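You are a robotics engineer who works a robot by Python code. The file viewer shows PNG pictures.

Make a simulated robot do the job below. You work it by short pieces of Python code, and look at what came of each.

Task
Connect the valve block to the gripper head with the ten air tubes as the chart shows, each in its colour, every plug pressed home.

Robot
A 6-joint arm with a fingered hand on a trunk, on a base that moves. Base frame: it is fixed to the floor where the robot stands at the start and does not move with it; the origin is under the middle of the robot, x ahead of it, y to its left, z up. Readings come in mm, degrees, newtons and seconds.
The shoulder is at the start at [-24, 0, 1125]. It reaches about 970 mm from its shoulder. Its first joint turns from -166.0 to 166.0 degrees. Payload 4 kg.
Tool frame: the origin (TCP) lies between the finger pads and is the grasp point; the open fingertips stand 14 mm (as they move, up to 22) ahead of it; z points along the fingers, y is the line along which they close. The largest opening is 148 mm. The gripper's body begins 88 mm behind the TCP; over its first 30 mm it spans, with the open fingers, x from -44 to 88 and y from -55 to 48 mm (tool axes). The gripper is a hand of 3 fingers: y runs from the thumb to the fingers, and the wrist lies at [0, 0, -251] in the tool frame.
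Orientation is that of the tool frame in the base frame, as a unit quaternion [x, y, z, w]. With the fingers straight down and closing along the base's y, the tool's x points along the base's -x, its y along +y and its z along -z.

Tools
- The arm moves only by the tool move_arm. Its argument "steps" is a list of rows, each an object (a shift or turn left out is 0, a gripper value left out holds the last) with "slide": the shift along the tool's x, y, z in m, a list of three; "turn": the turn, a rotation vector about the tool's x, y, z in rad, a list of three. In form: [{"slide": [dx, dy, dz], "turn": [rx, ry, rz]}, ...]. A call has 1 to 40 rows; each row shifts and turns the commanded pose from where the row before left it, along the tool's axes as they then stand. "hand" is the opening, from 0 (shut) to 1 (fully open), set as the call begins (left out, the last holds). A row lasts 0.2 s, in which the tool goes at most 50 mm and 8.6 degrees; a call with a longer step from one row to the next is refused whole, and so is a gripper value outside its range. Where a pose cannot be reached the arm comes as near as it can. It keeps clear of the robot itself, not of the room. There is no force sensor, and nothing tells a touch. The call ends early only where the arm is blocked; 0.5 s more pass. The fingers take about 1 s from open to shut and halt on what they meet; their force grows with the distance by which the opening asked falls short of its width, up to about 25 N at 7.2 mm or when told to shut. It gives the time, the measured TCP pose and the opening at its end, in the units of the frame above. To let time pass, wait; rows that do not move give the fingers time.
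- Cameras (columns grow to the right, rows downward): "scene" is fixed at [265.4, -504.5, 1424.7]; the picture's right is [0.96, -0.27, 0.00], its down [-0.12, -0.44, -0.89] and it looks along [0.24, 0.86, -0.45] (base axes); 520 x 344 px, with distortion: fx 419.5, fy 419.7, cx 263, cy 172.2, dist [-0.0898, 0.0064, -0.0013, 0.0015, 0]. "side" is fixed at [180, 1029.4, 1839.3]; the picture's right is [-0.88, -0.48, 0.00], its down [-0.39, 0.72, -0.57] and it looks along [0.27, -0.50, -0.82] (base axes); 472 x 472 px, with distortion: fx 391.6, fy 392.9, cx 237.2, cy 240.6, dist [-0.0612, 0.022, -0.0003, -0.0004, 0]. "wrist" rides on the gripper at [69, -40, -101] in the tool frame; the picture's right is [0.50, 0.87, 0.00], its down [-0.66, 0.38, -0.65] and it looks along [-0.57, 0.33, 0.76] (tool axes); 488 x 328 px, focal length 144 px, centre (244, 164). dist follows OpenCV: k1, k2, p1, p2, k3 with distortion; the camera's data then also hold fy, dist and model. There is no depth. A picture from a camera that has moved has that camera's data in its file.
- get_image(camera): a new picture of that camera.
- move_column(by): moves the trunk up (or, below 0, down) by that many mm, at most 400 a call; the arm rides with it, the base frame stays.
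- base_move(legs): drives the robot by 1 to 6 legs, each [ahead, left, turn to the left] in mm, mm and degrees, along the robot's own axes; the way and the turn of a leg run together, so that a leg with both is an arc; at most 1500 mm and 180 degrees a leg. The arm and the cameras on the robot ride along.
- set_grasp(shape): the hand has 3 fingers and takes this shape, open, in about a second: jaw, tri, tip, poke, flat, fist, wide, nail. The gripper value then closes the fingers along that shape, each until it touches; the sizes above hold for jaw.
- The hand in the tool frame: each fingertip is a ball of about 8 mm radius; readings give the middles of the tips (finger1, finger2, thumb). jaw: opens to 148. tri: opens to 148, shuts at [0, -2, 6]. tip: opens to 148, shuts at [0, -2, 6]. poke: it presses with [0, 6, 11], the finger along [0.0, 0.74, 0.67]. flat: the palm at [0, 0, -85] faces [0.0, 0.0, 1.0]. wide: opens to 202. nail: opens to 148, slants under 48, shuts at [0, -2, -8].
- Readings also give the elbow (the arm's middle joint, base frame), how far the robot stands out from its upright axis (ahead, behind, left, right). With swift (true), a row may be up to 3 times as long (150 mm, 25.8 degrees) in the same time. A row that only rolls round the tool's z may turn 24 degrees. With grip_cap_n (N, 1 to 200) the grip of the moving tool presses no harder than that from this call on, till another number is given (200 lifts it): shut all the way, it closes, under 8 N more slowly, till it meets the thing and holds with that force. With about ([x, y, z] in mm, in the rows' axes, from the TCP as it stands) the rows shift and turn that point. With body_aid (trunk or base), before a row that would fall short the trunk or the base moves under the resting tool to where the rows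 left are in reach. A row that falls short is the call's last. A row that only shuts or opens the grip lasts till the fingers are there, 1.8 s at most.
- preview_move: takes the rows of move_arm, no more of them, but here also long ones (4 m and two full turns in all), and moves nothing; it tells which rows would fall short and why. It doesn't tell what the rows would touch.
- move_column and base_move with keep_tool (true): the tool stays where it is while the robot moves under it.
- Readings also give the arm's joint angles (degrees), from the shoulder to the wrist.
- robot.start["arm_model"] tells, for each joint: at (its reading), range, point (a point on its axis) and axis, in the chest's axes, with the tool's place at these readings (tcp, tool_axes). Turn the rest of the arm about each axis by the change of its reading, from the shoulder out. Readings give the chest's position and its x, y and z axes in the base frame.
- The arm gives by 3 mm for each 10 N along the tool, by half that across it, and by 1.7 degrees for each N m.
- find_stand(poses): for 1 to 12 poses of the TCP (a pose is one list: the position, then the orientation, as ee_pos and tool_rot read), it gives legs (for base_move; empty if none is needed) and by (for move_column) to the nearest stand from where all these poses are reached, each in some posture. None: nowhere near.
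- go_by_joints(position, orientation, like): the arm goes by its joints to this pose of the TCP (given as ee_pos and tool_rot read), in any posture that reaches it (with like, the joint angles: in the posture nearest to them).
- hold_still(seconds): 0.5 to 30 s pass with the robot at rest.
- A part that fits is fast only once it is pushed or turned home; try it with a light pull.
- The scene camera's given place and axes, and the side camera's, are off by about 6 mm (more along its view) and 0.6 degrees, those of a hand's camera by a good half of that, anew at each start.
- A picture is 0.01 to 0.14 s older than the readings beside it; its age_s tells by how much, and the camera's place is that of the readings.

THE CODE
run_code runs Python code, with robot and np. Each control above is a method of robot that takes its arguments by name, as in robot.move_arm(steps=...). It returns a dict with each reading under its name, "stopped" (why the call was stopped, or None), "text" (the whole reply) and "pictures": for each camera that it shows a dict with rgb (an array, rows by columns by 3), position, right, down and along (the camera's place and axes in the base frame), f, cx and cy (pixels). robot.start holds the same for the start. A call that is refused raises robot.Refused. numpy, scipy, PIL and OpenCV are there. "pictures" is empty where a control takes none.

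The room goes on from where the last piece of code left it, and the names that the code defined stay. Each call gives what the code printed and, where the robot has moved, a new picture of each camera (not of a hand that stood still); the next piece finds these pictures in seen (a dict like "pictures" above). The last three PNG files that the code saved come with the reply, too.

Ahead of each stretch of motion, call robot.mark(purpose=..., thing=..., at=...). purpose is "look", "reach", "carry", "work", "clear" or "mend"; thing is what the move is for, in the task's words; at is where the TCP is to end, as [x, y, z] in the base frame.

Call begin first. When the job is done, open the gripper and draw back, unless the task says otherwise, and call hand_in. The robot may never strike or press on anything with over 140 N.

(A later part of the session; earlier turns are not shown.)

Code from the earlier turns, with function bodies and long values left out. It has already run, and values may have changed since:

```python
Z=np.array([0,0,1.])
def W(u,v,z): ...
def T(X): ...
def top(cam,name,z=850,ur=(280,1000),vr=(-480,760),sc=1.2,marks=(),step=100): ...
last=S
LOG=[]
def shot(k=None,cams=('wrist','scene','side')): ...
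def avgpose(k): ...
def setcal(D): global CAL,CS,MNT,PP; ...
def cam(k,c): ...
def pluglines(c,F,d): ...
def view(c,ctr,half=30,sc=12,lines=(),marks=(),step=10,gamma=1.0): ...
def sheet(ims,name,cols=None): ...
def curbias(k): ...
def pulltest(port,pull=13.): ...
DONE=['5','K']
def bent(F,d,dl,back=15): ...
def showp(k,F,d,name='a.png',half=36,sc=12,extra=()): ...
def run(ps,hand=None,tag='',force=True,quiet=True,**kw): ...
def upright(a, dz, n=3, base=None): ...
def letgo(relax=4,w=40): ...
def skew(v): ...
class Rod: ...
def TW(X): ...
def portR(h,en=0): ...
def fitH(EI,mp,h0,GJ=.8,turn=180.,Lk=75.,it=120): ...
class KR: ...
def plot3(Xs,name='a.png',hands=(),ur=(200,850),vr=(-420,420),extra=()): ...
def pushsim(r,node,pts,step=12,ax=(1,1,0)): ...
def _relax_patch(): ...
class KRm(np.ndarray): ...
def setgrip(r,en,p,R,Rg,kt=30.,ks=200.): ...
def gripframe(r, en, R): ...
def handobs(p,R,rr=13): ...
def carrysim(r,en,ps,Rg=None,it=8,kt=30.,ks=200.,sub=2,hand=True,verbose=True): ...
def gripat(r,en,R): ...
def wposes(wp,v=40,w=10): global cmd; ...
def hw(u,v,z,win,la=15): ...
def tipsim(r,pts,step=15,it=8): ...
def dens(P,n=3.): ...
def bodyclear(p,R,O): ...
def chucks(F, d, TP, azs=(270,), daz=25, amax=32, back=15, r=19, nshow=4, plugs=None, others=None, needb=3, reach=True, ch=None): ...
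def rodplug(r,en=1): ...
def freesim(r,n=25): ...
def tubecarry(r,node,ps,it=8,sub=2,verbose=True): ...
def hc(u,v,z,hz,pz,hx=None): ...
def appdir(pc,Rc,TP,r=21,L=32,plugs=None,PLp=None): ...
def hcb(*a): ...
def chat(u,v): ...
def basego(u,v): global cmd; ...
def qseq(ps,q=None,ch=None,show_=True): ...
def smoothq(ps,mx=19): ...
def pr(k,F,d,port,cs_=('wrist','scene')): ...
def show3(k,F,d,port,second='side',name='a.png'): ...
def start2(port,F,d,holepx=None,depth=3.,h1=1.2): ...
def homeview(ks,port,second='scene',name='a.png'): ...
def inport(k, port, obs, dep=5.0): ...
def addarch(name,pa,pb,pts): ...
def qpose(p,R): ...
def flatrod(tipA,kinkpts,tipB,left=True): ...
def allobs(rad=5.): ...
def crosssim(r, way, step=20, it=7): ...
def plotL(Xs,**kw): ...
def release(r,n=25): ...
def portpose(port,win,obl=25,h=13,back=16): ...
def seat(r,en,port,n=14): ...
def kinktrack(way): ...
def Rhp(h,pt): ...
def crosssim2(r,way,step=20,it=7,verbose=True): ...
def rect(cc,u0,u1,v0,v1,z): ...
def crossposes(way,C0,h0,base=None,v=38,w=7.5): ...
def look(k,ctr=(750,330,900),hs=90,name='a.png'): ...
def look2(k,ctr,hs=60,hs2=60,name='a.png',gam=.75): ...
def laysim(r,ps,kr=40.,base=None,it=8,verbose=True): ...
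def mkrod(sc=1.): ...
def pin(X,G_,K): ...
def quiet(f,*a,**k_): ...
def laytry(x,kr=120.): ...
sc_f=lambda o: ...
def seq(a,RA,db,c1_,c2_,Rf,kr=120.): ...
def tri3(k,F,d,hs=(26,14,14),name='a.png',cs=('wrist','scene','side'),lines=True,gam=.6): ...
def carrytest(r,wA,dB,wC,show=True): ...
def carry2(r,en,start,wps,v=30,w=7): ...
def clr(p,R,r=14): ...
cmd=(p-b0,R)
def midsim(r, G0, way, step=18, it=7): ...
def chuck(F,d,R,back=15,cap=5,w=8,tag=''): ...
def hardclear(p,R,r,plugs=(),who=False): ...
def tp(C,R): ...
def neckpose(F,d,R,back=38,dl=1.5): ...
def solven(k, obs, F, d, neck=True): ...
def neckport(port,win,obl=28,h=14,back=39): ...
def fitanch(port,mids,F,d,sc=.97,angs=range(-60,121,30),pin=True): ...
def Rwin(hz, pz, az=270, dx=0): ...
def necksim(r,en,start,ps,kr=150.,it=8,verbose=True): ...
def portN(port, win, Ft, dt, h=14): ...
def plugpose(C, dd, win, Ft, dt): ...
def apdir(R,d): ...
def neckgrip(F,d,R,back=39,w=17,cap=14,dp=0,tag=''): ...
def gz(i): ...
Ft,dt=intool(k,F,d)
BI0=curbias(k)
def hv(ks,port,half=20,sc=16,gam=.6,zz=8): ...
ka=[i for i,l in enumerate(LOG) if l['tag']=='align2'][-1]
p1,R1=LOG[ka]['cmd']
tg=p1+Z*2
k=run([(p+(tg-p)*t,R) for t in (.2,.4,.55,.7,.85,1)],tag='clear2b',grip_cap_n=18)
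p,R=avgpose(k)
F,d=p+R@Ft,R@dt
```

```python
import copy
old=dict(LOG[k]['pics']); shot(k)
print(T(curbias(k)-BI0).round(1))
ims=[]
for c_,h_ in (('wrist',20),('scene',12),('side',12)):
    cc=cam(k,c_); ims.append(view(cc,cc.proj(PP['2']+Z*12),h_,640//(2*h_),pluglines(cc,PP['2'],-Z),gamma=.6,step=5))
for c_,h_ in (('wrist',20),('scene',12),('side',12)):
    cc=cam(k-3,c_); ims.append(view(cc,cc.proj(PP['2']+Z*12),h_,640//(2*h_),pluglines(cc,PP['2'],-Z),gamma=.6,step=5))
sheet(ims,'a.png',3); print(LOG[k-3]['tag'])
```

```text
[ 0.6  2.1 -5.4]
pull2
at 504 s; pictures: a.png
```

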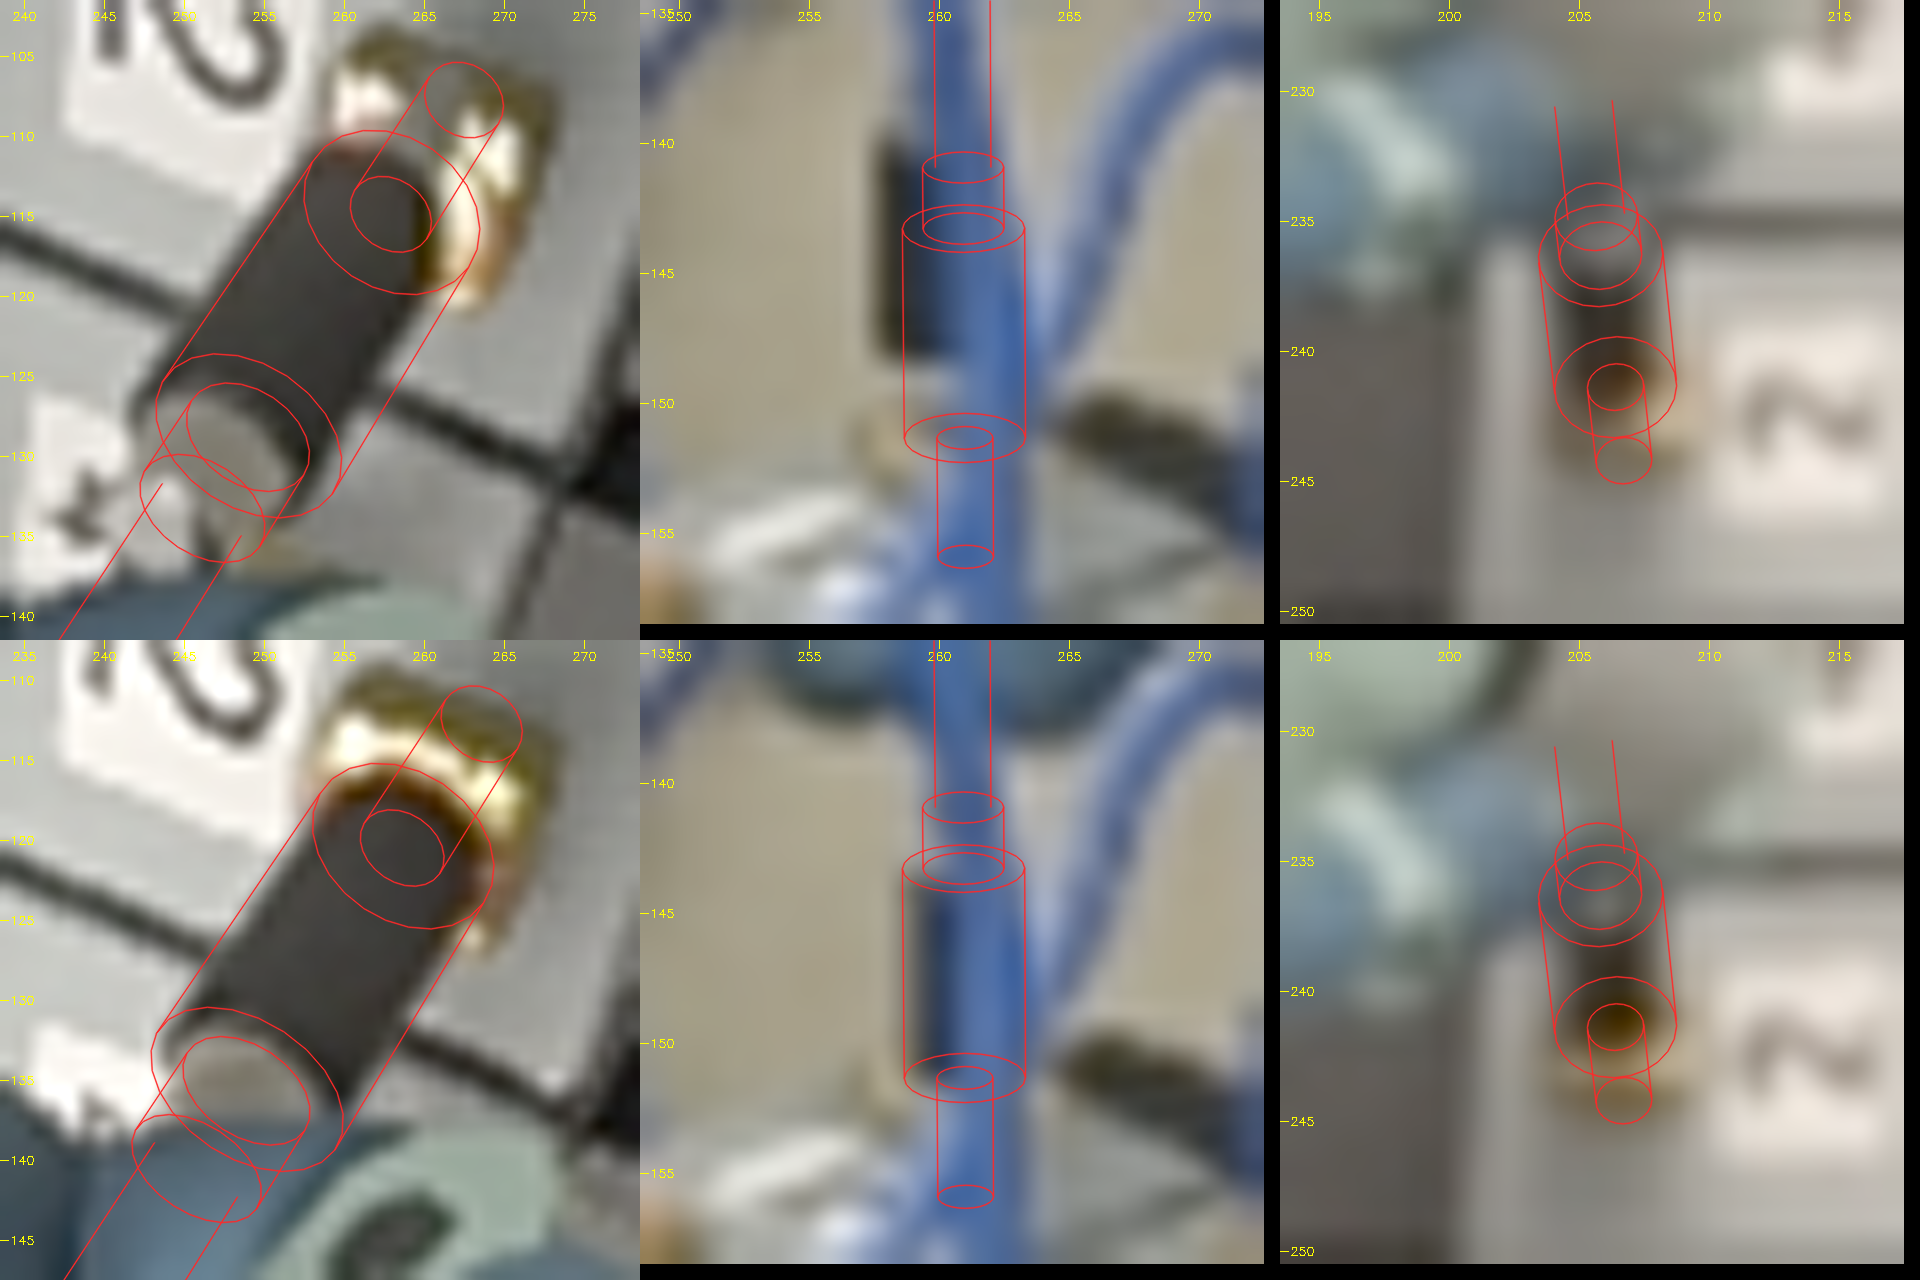

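```python
p,R=cmd
k=run([(p+Z*t+W(0,1.5,0)*t/6,R) for t in (2,4,6)],tag='clear2c',grip_cap_n=22); print('give',T(curbias(k)-BI0).round(1),last['fingertips'])
p,R=avgpose(k); F,d=p+R@Ft,R@dt
print(T(F+14*d)-T(PP['2']),T(d))
tri3(k,F,d,(24,14,14)); pr(k,F,d,'2',('wrist',))
```

```text
t=507.8 stop: None TCP(uvz) [ 742.32  207.92 1025.8 ] err(uvz) [ 4.99  1.62 -3.91] rot [-0.01  0.1  -0.08] w 0.1 [[1.4, 3.3, 5.3], [-6.8, 6.1, 7.9], [-0.1, -5.4, 6.4]] q [ -5.  57.  34. -19. 107.  24.]
give [ 0.6  1.1 -0.8] [[1.4, 3.3, 5.3], [-6.8, 6.1, 7.9], [-0.1, -5.4, 6.4]]
[0.43 1.74 9.13] [ 0. -0. -1.]
wrist {'tip': (264.1, 113.0), 'front': (259.1, 120.8), 'rear': (249.2, 136.1), 'end': (246.1, 140.9)}
scene {'tip': (260.6, 148.1), 'front': (260.6, 143.5), 'rear': (260.5, 135.3), 'end': (260.5, 132.9)}
side {'tip': (206.0, 240.0), 'front': (205.7, 237.1), 'rear': (205.1, 231.9), 'end': (205.0, 230.3)}
wrist {'tip': (264.1, 113.0), 'front': (259.1, 120.8), 'rear': (249.2, 136.1), 'end': (246.1, 140.9)} hole [266.4 109.4]
at 508 s; pictures: scene, wrist, side, a.png
```

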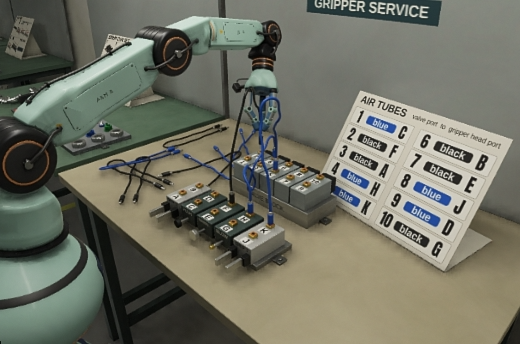

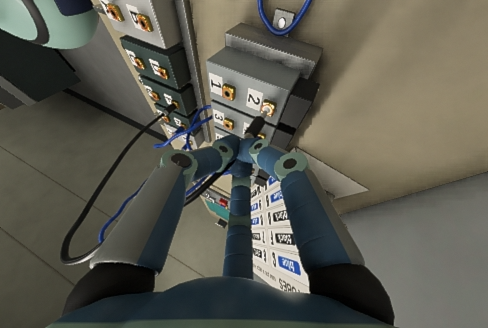

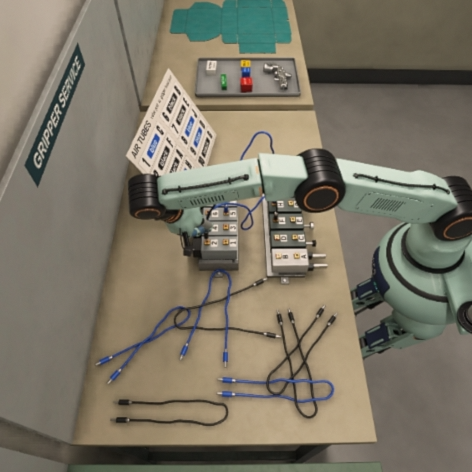

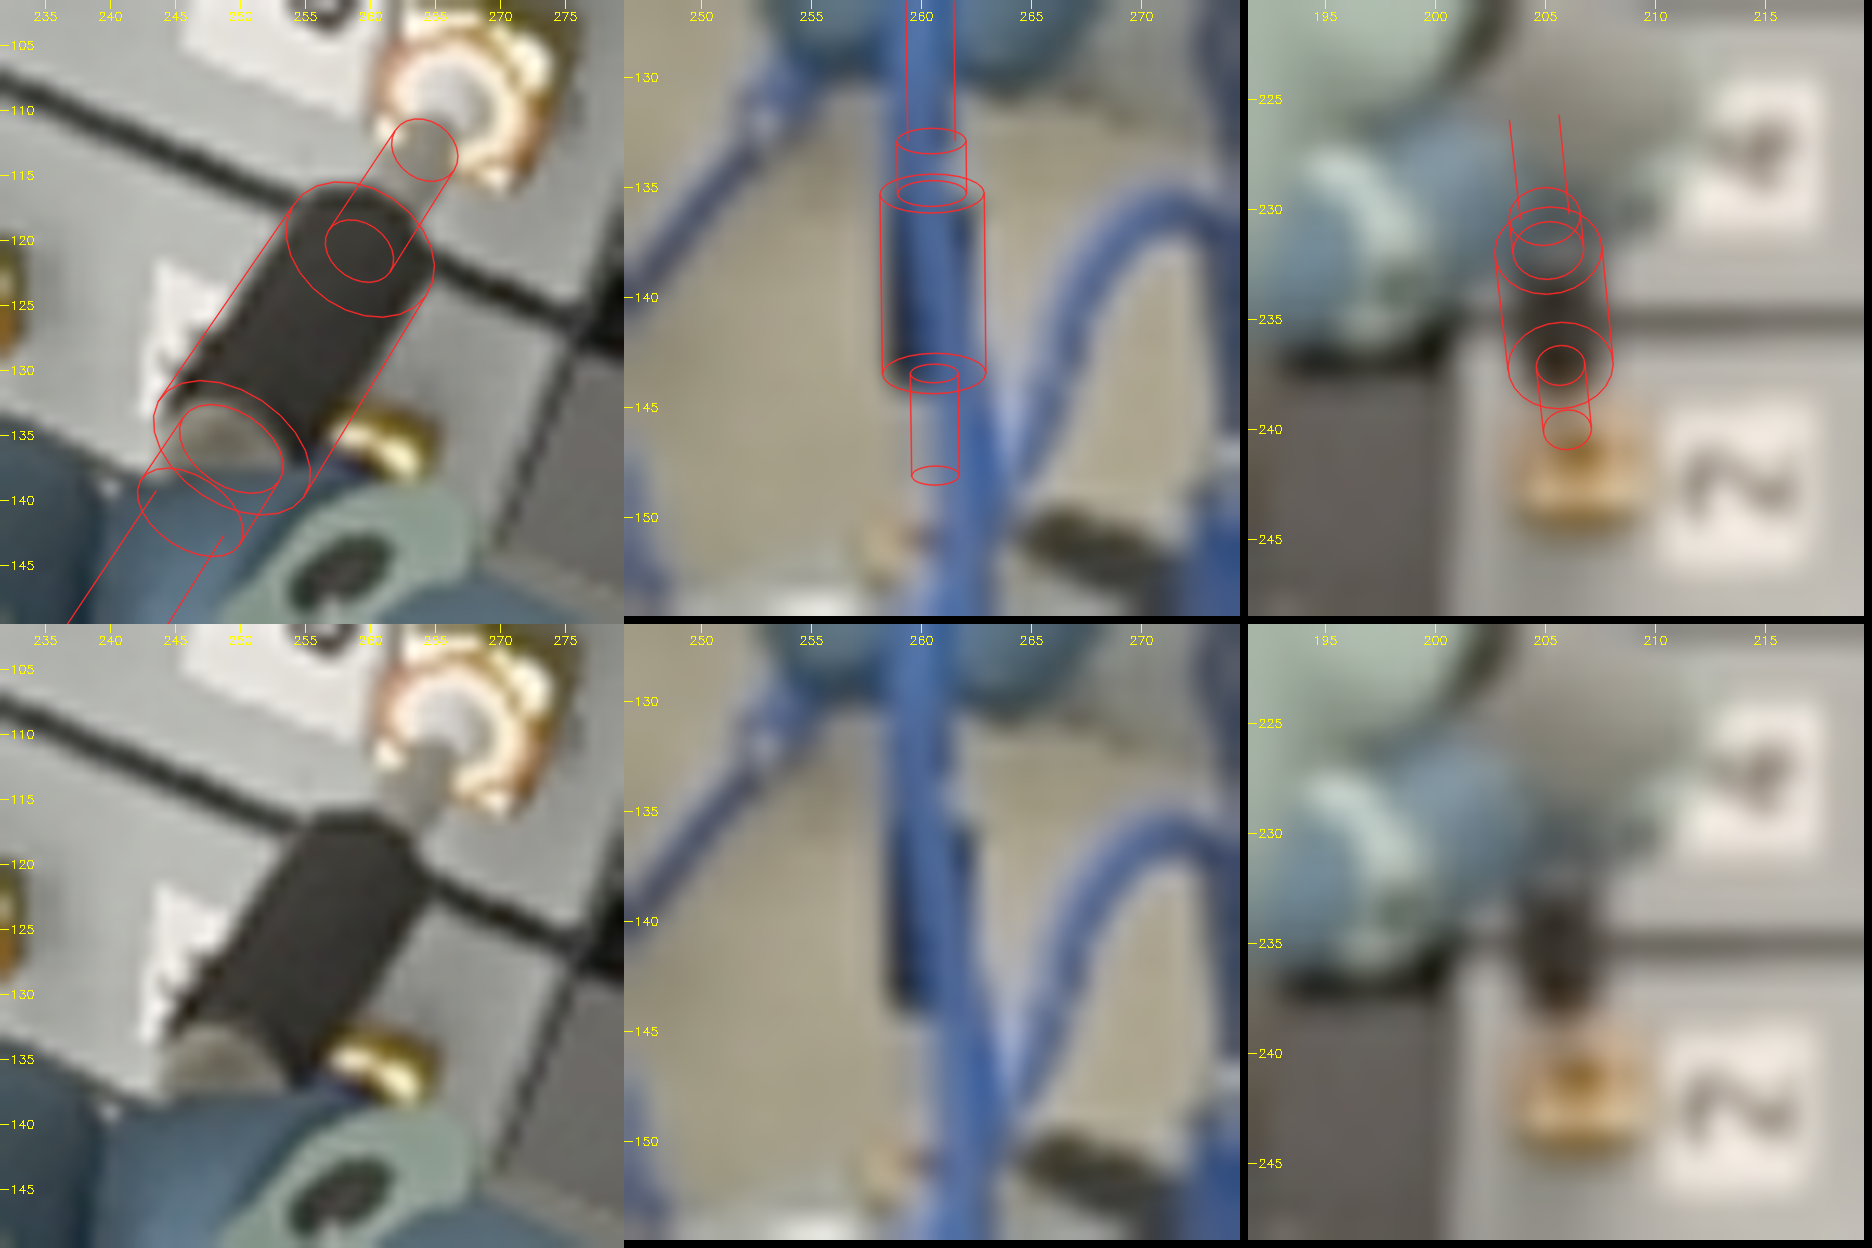

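```python
p1,R1=LOG[235]['cmd']; p1=p1+W(.4,0,0); p,R=cmd
robot.mark(purpose='work',thing='press the black plug into port 2 again',at=[float(x) for x in p1-Z*20])
k=run([(p1+Z*4,R1),(p1+Z*1,R1),(p1,R1)]+[(p1-Z*t+W(.2,.2,0)*t/7,R1) for t in (1.5,3,5,7)],tag='in2f',grip_cap_n=18); print('give',T(curbias(k)-BI0).round(1),last['fingertips'])
hv([236,k],'2',sc=24)
```

```text
t=509.6 stop: None TCP(uvz) [ 740.76  205.35 1012.4 ] err(uvz) [ 2.83  0.36 -2.31] rot [-0.28  0.13 -0.11] w 0.1 [[1.4, 3.3, 5.3], [-6.8, 6.1, 7.9], [-0.1, -5.4, 6.4]] q [ -5.  57.  36. -18. 105.  25.]
give [-1.5  0.5  0.6] [[1.4, 3.3, 5.3], [-6.8, 6.1, 7.9], [-0.1, -5.4, 6.4]]
at 510 s; pictures: scene, wrist, side, a.png
```

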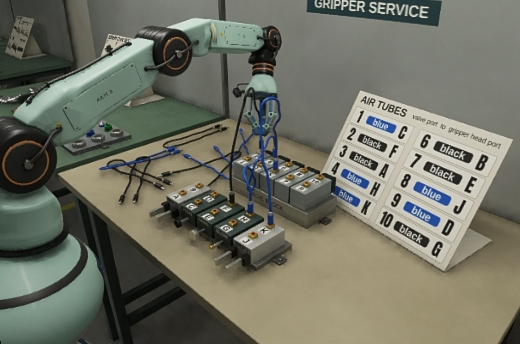

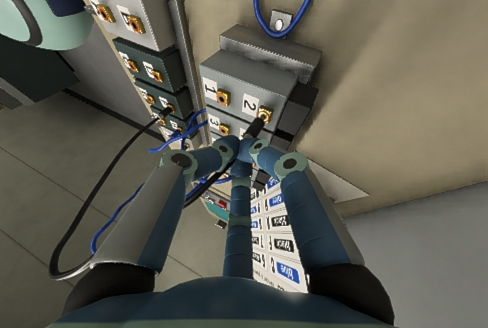

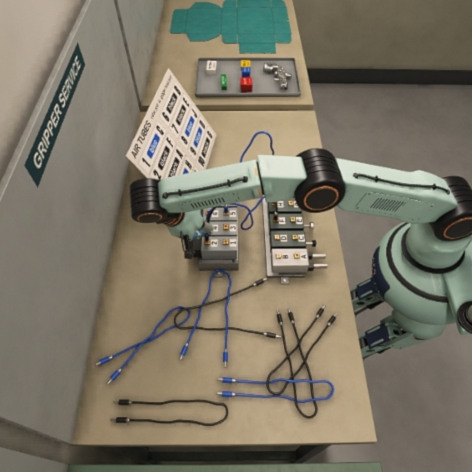

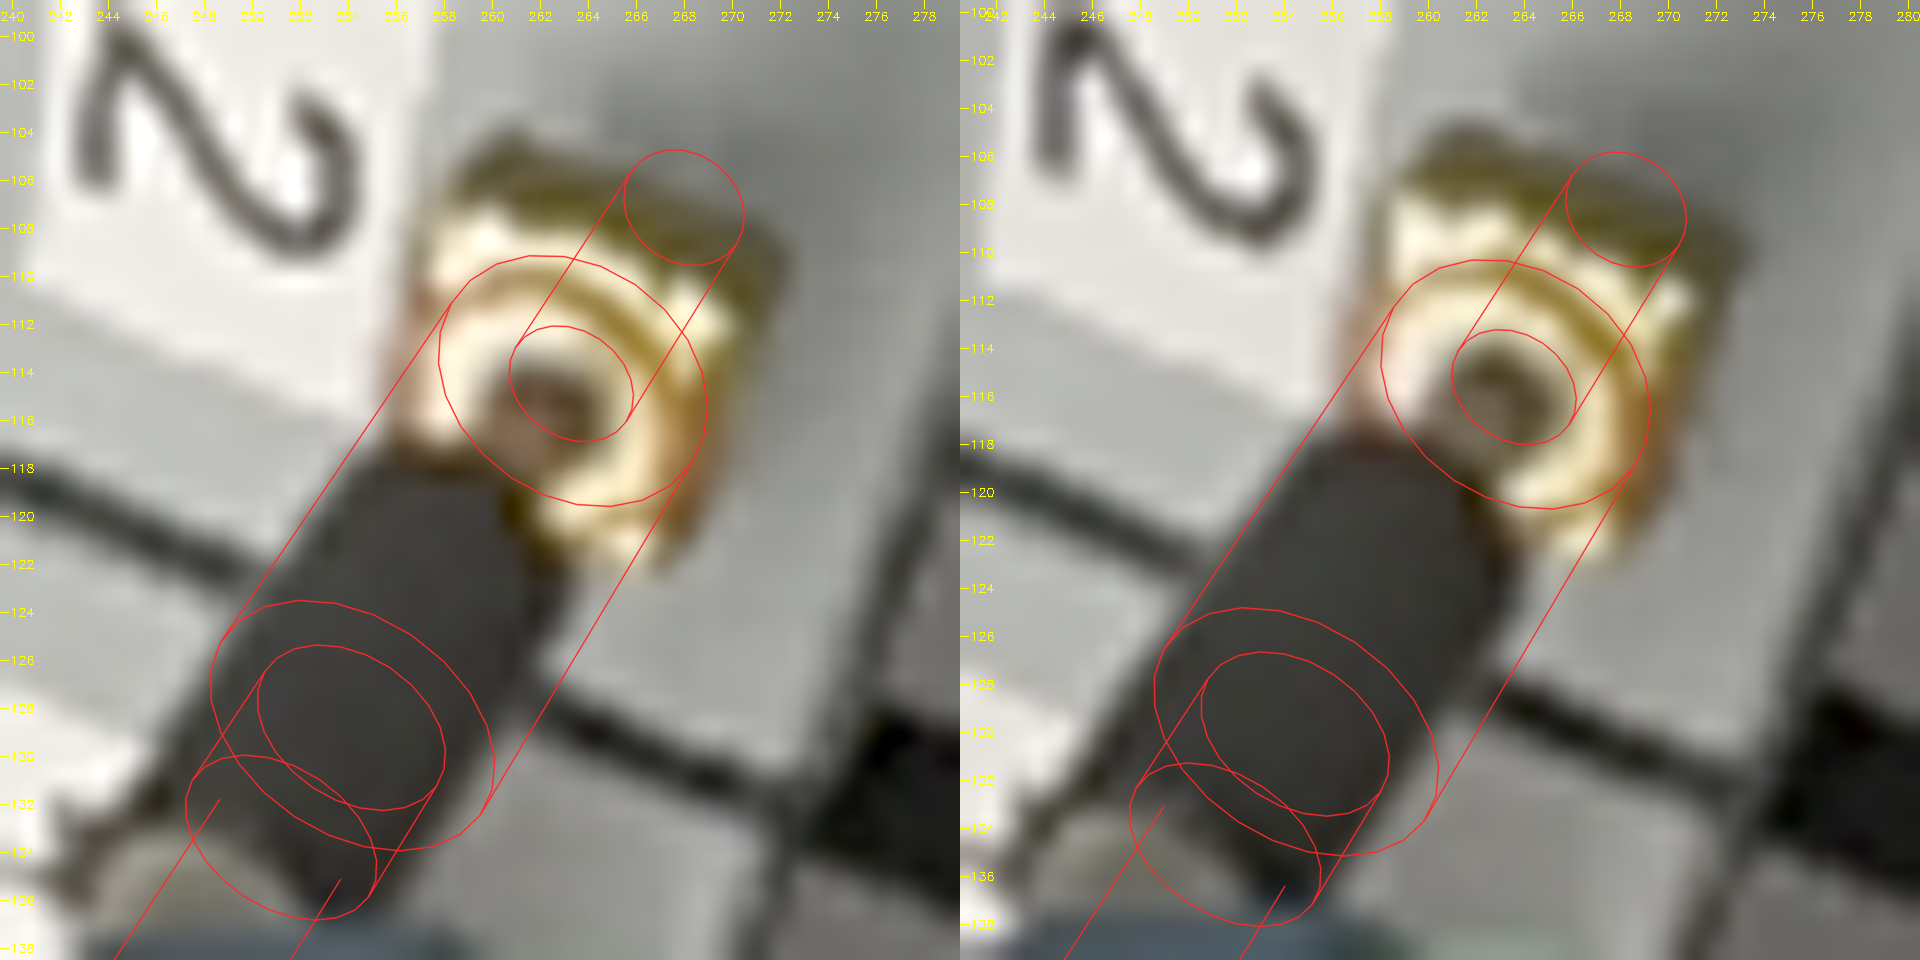

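```python
p,R=cmd
k=run([(p-Z*t+W(1.0,.2,0)*t/24,R) for t in (3,6,9,12,14.5,17,19.5,22,24,24)],tag='press2c',grip_cap_n=20); print('give',T(curbias(k)-BI0).round(1),last['fingertips'])
hv([238,k],'2',sc=24)
```

```text
t=511.7 stop: None TCP(uvz) [742.47 206.35 995.8 ] err(uvz) [3.54 1.15 5.09] rot [-0.28 -0.12  0.01] w 0.1 [[2.5, 2.5, 5.4], [-7.9, 5.2, 7.6], [-0.3, -6.4, 7.1]] q [ -5.  58.  36. -19. 104.  25.]
give [-1.1  0.5  8.7] [[2.5, 2.5, 5.4], [-7.9, 5.2, 7.6], [-0.3, -6.4, 7.1]]
at 512 s; pictures: scene, wrist, side, a.png
```

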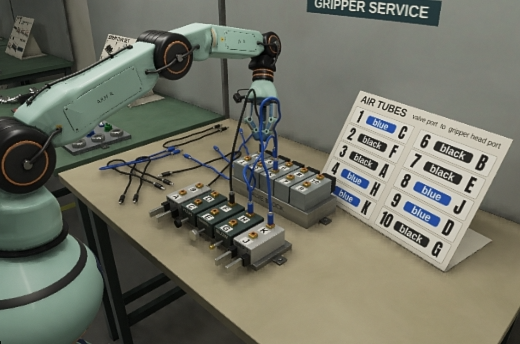

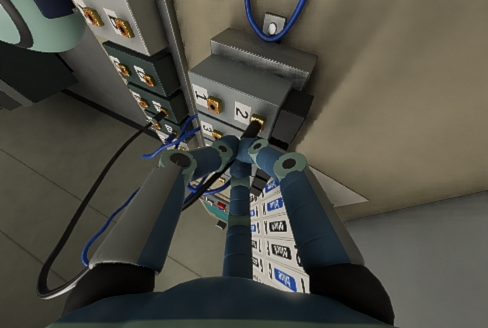

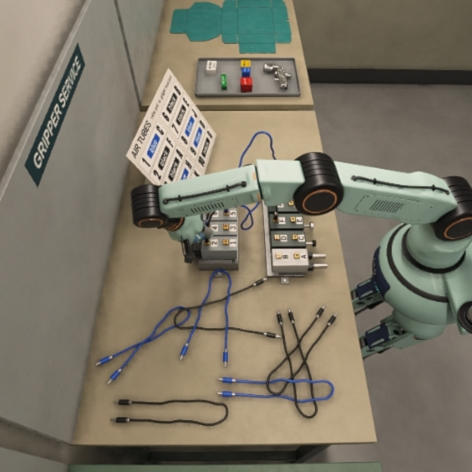

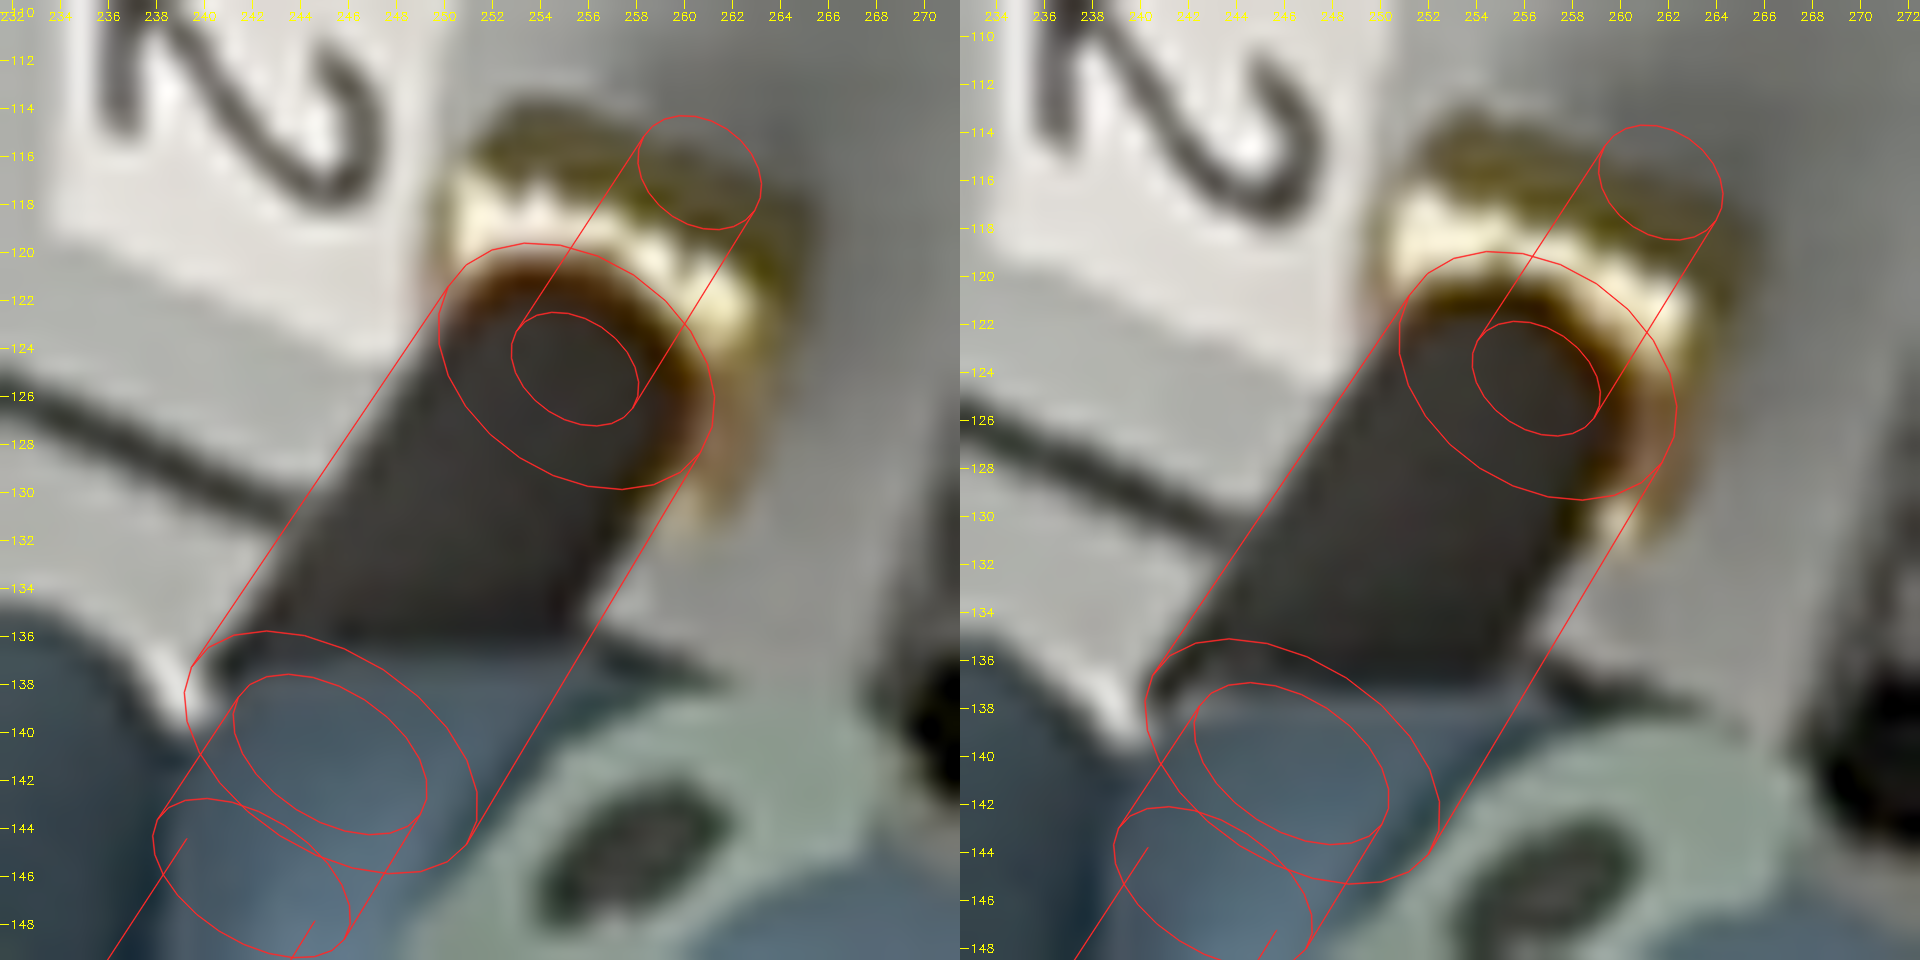

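```python
k1=k
k=pulltest('2',17.5); print(last['fingertips'])
hv([239,k],'2',sc=24)
```

```text
t=512.6 stop: None TCP(uvz) [ 744.38  206.08 1002.8 ] err(uvz) [ 5.45  0.88 -5.41] rot [-0.08  0.08  0.1 ] w 0.1 [[2.5, 2.5, 5.4], [-6.8, 5.0, 7.7], [-0.3, -6.4, 7.1]] q [ -5.  58.  35. -18. 104.  25.]
pull give [ 1.   0.6 -1.7]
[[2.5, 2.5, 5.4], [-6.8, 5.0, 7.7], [-0.3, -6.4, 7.1]]
at 513 s; pictures: scene, wrist, side, a.png
```

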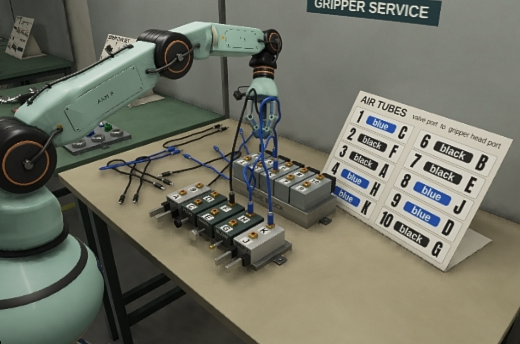

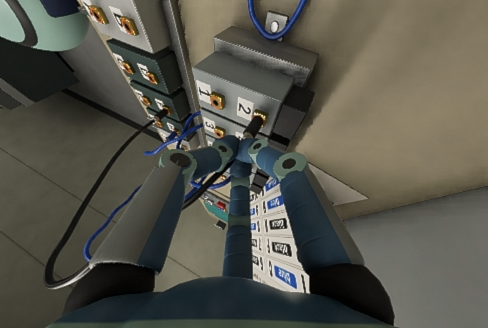

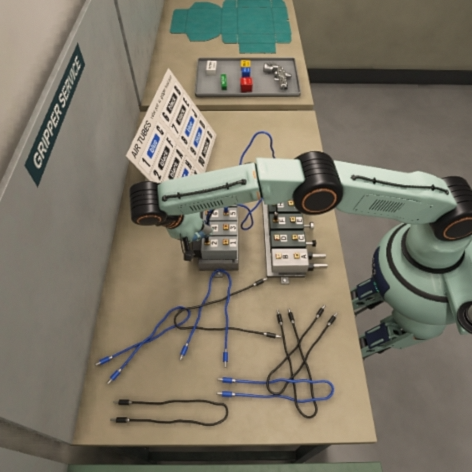

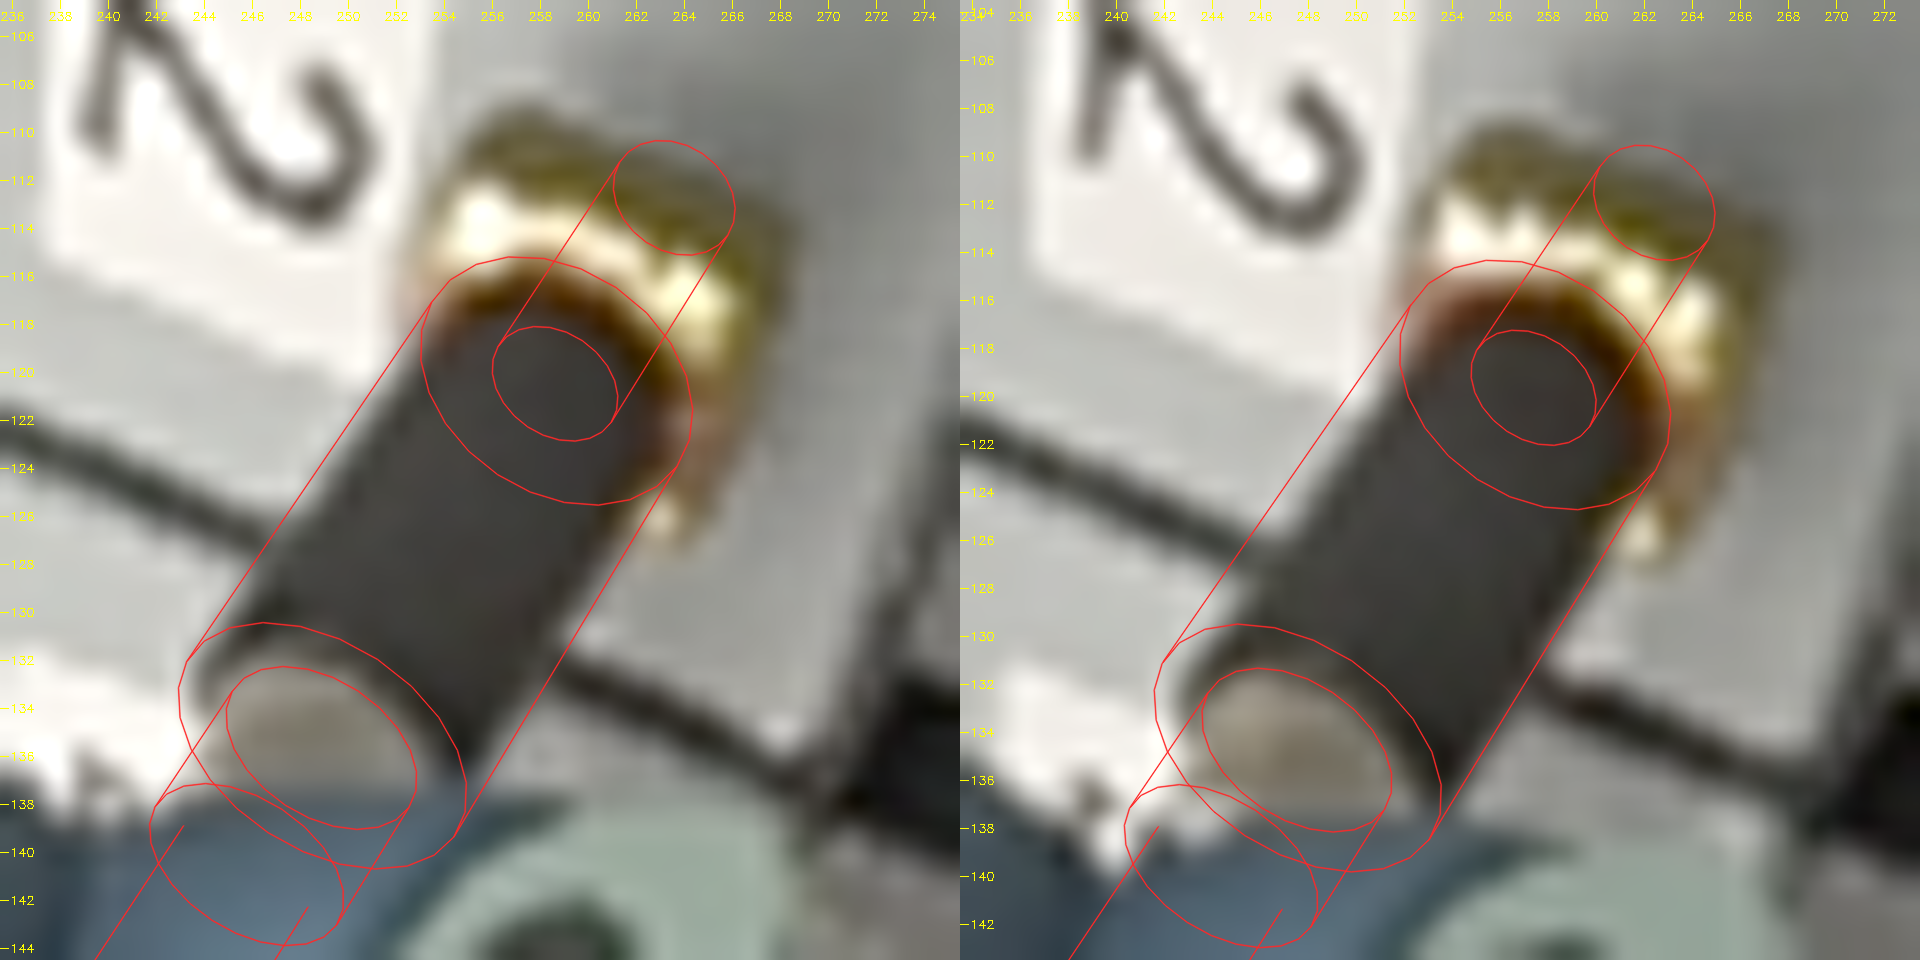

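```python
robot.mark(purpose='clear',thing='let go of the plug in port 2',at=[float(x) for x in cmd[0]-Z*5])
k=letgo(5,30); DONE.append('2'); print(last['fingertips'])
hv([k-2,k],'2',sc=24)
```

```text
t=513.0 stop: None TCP(uvz) [ 745.23  205.14 1002.1 ] err(uvz) [ 6.3  -0.06 -1.11] rot [-0.11  0.09  0.03] w 0.1 [[2.5, 2.5, 5.4], [-6.8, 5.0, 7.7], [-0.3, -6.4, 7.1]] q [ -5.  58.  36. -18. 104.  25.]
t=514.2 stop: None TCP(uvz) [742.94 205.97 999.1 ] err(uvz) [ 4.01  0.77 -4.11] rot [-0.11  0.09  0.03] w 32.2 [[19.8, 11.2, 6.0], [-20.1, 11.9, 5.9], [0.1, -23.3, 5.9]] q [ -5.  58.  36. -18. 104.  25.]
[[19.8, 11.2, 6.0], [-20.1, 11.9, 5.9], [0.1, -23.3, 5.9]]
at 514 s; pictures: scene, wrist, side, a.png
```

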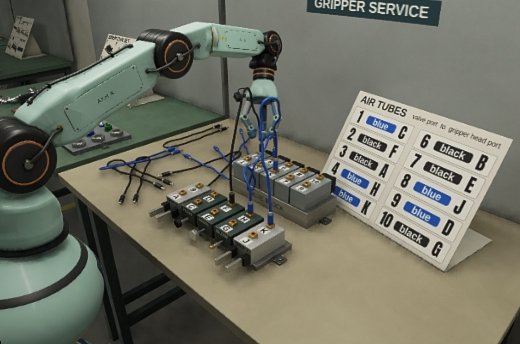

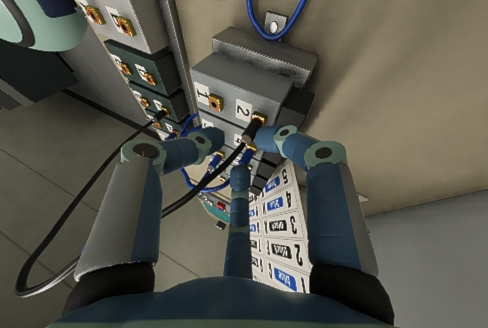

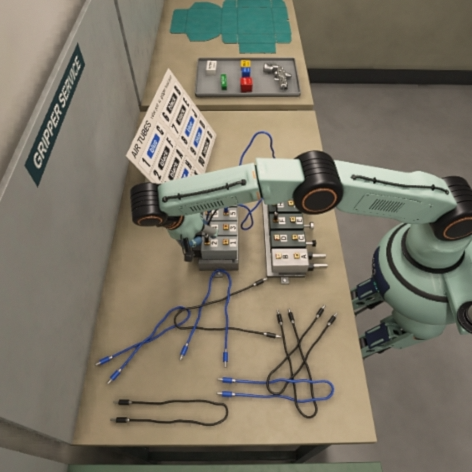

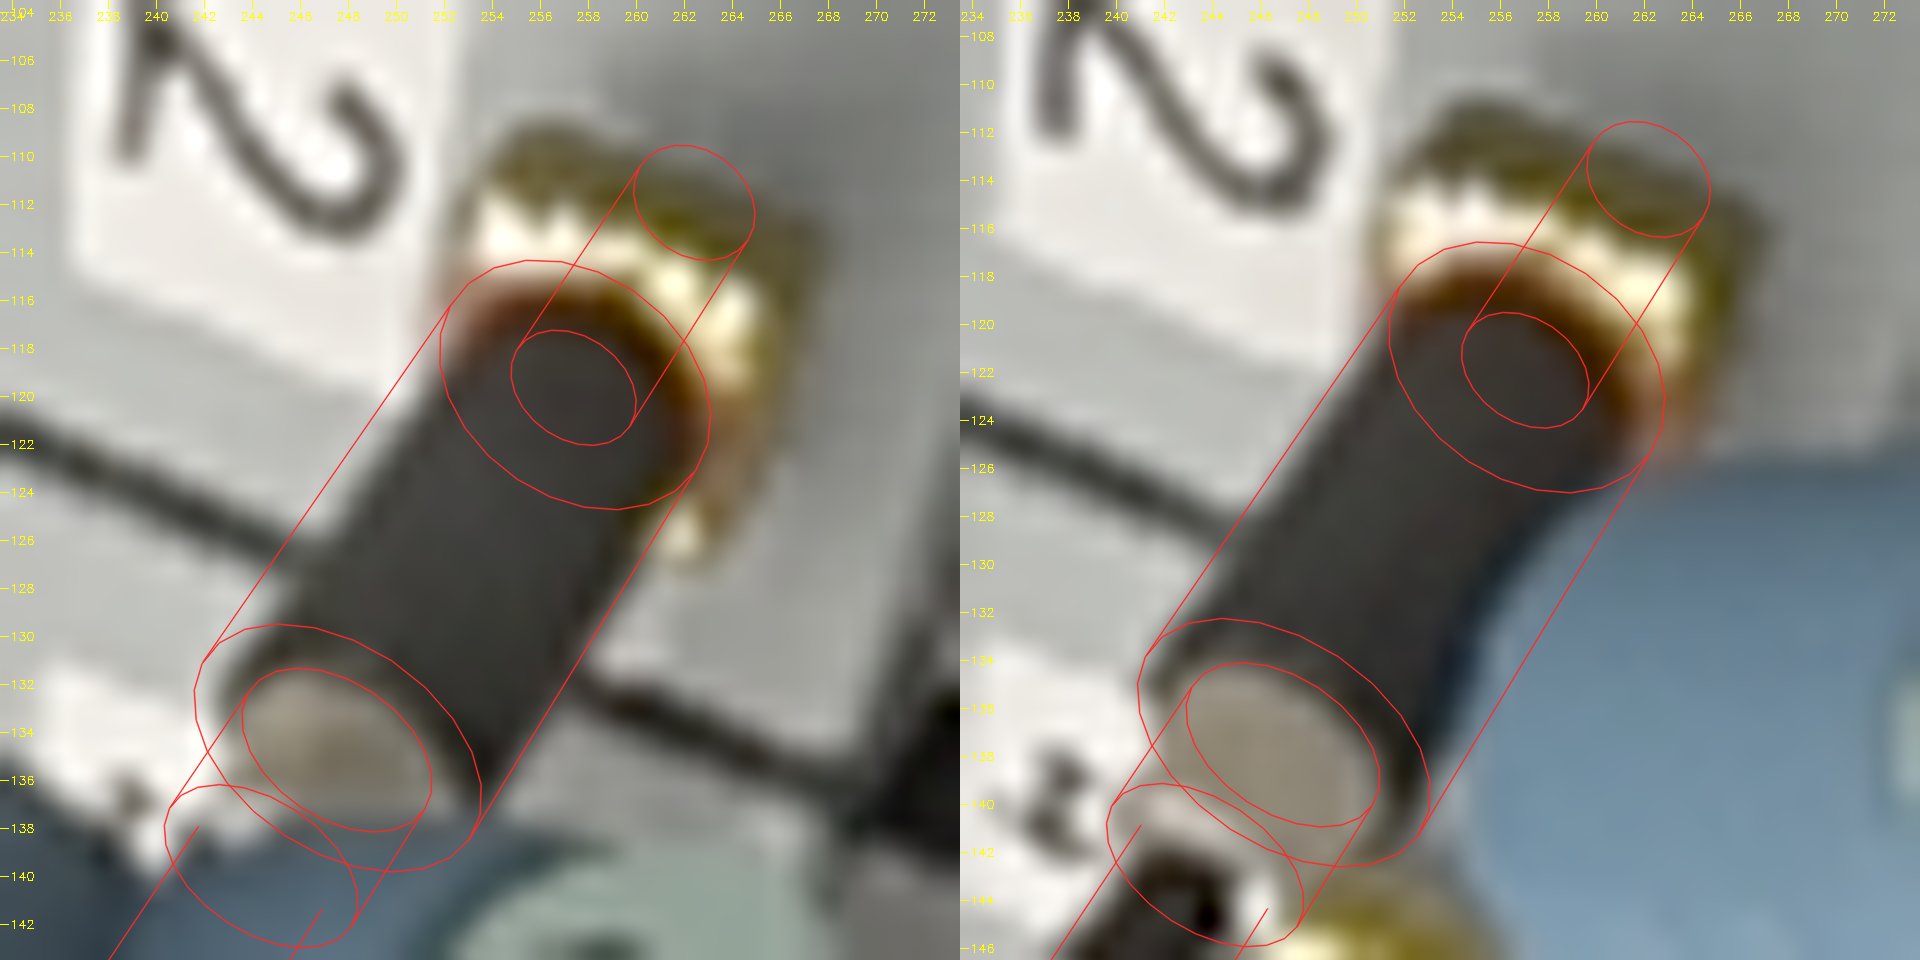

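```python
print([(i,LOG[i]['tag'],round(LOG[i]['r']['time'])) for i in range(170,224)])
ims=[]
for kk in (204,206,215,217):
    if 'side' in LOG[kk]['pics']:
        ims.append(view(cam(kk,'side'),(300,270),110,2,step=50)); 
for kk in (204,206,215,217):
    if 'scene' in LOG[kk]['pics']:
        ims.append(view(cam(kk,'scene'),(190,170),110,2,step=50)); 
sheet(ims,'a.png',4)
```

```text
[(170, 'open', 369), (171, 'up4', 371), (172, 'base', 372), (173, 'nail', 373), (174, 'hover4a', 377), (175, 'downN', 378), (176, 'shutN', 380), (177, 'liftN', 380), (178, 'lift4a', 383), (179, 'lift4b', 385), (180, 'lift4c', 387), (181, 'layA', 390), (182, 'base', 393), (183, 'layC', 396), (184, 'layD', 397), (185, 'jaw', 398), (186, 'hoverChuck', 403), (187, 'ontoF', 404), (188, 'chuckF', 406), (189, 'carryF1', 409), (190, 'base', 420), (191, 'base', 422), (192, 'hoverTube', 424), (193, 'downTube', 425), (194, 'shutTube', 426), (195, 'swingTube', 430), (196, 'swingTube2', 432), (197, 'openTube', 434), (198, 'hoverChuck', 436), (199, 'ontoF', 437), (200, 'chuckF', 438), (201, 'carryF', 443), (202, 'alignF', 445), (203, 'hoverNeck', 449), (204, 'ontoNeck', 450), (205, 'shutNeck', 452), (206, 'carryF', 456), (207, 'alignF', 456), (208, 'insF', 458), (209, 'insF', 458), (210, 'pressF', 460), (211, 'pullF', 461), (212, 'pullF', 462), (213, 'relax', 462), (214, 'open', 463), (215, 'awayF', 467), (216, 'base', 468), (217, 'hoverNeck', 471), (218, 'ontoNeck', 472), (219, 'shutNeck', 473), (220, 'reopen', 474), (221, 'ontoNeck', 474), (222, 'shutNeck', 476), (223, 'lift2', 477)]
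at 514 s; pictures: a.png
```

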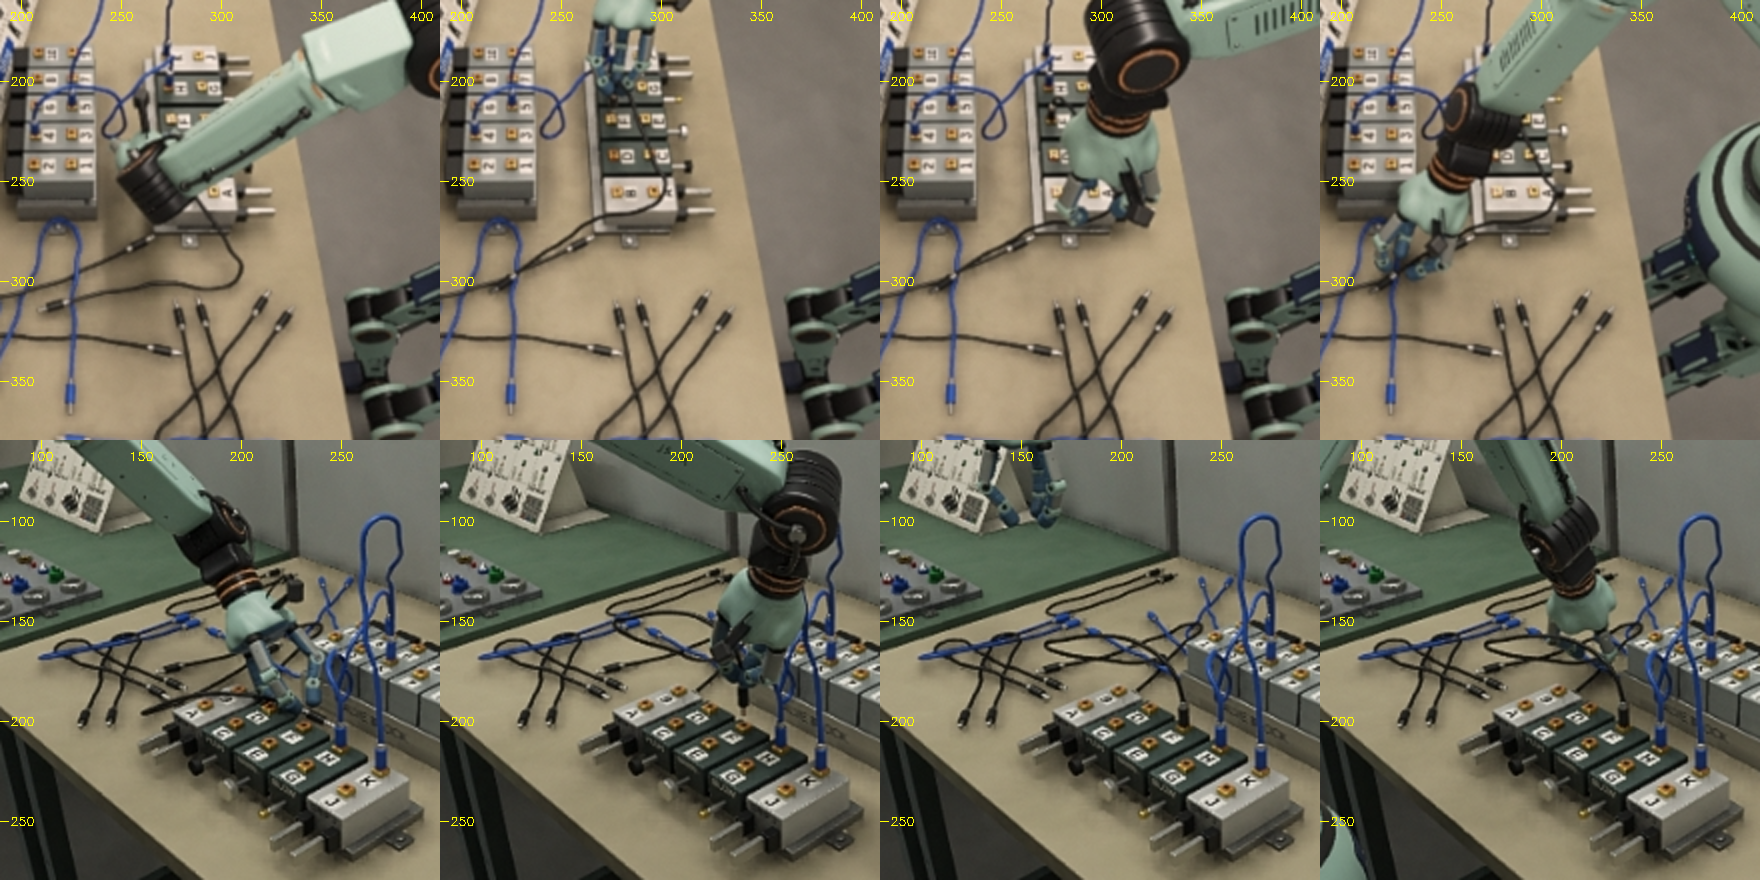

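```python
def bestviews(X,ks,n=6):
    o=[]
    for kk in ks:
        if 'wrist' not in LOG[kk]['pics']: continue
        cc=cam(kk,'wrist'); q=cc.R@(X-cc.p)
        if q[2]<20: continue
        px=cc.proj(X)
        if 10<px[0]<478 and 10<px[1]<318 and not (px[1]>130 and 70<px[0]<400): o.append((round(q[2]),round(np.linalg.norm(q)),kk,px.round().tolist()))
    return sorted(o)[:n]
print(bestviews(W(540,560,855),range(0,len(LOG)),14))
print(bestviews(W(750,400,855),range(180,len(LOG)),10))
```

```text
[(221, 331, 193, [402.0, 194.0]), (221, 332, 194, [402.0, 194.0]), (313, 371, 181, [164.0, 117.0]), (370, 551, 201, [387.0, 96.0]), (387, 556, 202, [377.0, 98.0]), (426, 563, 210, [362.0, 125.0]), (428, 564, 211, [361.0, 125.0]), (429, 564, 213, [361.0, 125.0]), (429, 565, 214, [361.0, 125.0]), (430, 565, 209, [360.0, 123.0]), (430, 565, 212, [360.0, 124.0]), (434, 567, 208, [358.0, 122.0]), (438, 570, 207, [356.0, 120.0]), (445, 574, 206, [351.0, 117.0])]
[(137, 178, 218, [293.0, 55.0]), (137, 178, 219, [293.0, 55.0]), (137, 178, 220, [293.0, 55.0]), (137, 179, 221, [296.0, 54.0]), (137, 179, 222, [296.0, 54.0]), (147, 187, 217, [284.0, 56.0]), (172, 211, 223, [275.0, 66.0]), (206, 295, 181, [275.0, 19.0]), (235, 440, 197, [472.0, 175.0]), (273, 375, 216, [297.0, 38.0])]
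at 514 s; pictures: none, as the robot has not moved
```

```python
ims=[top(cam(kk,'wrist'),None,z=855,ur=(360,740),vr=(320,700),sc=2.4) for kk in (193,181)]
sheet(ims,'a.png',2)
ims=[top(cam(kk,'wrist'),None,z=855,ur=(520,1000),vr=(200,600),sc=2.2) for kk in (223,216)]
sheet(ims,'b.png',2)
top(cam(k,'side'),'c.png',z=855,ur=(320,1020),vr=(200,720),sc=2);
```

```text
at 514 s; pictures: a.png, b.png, c.png
```

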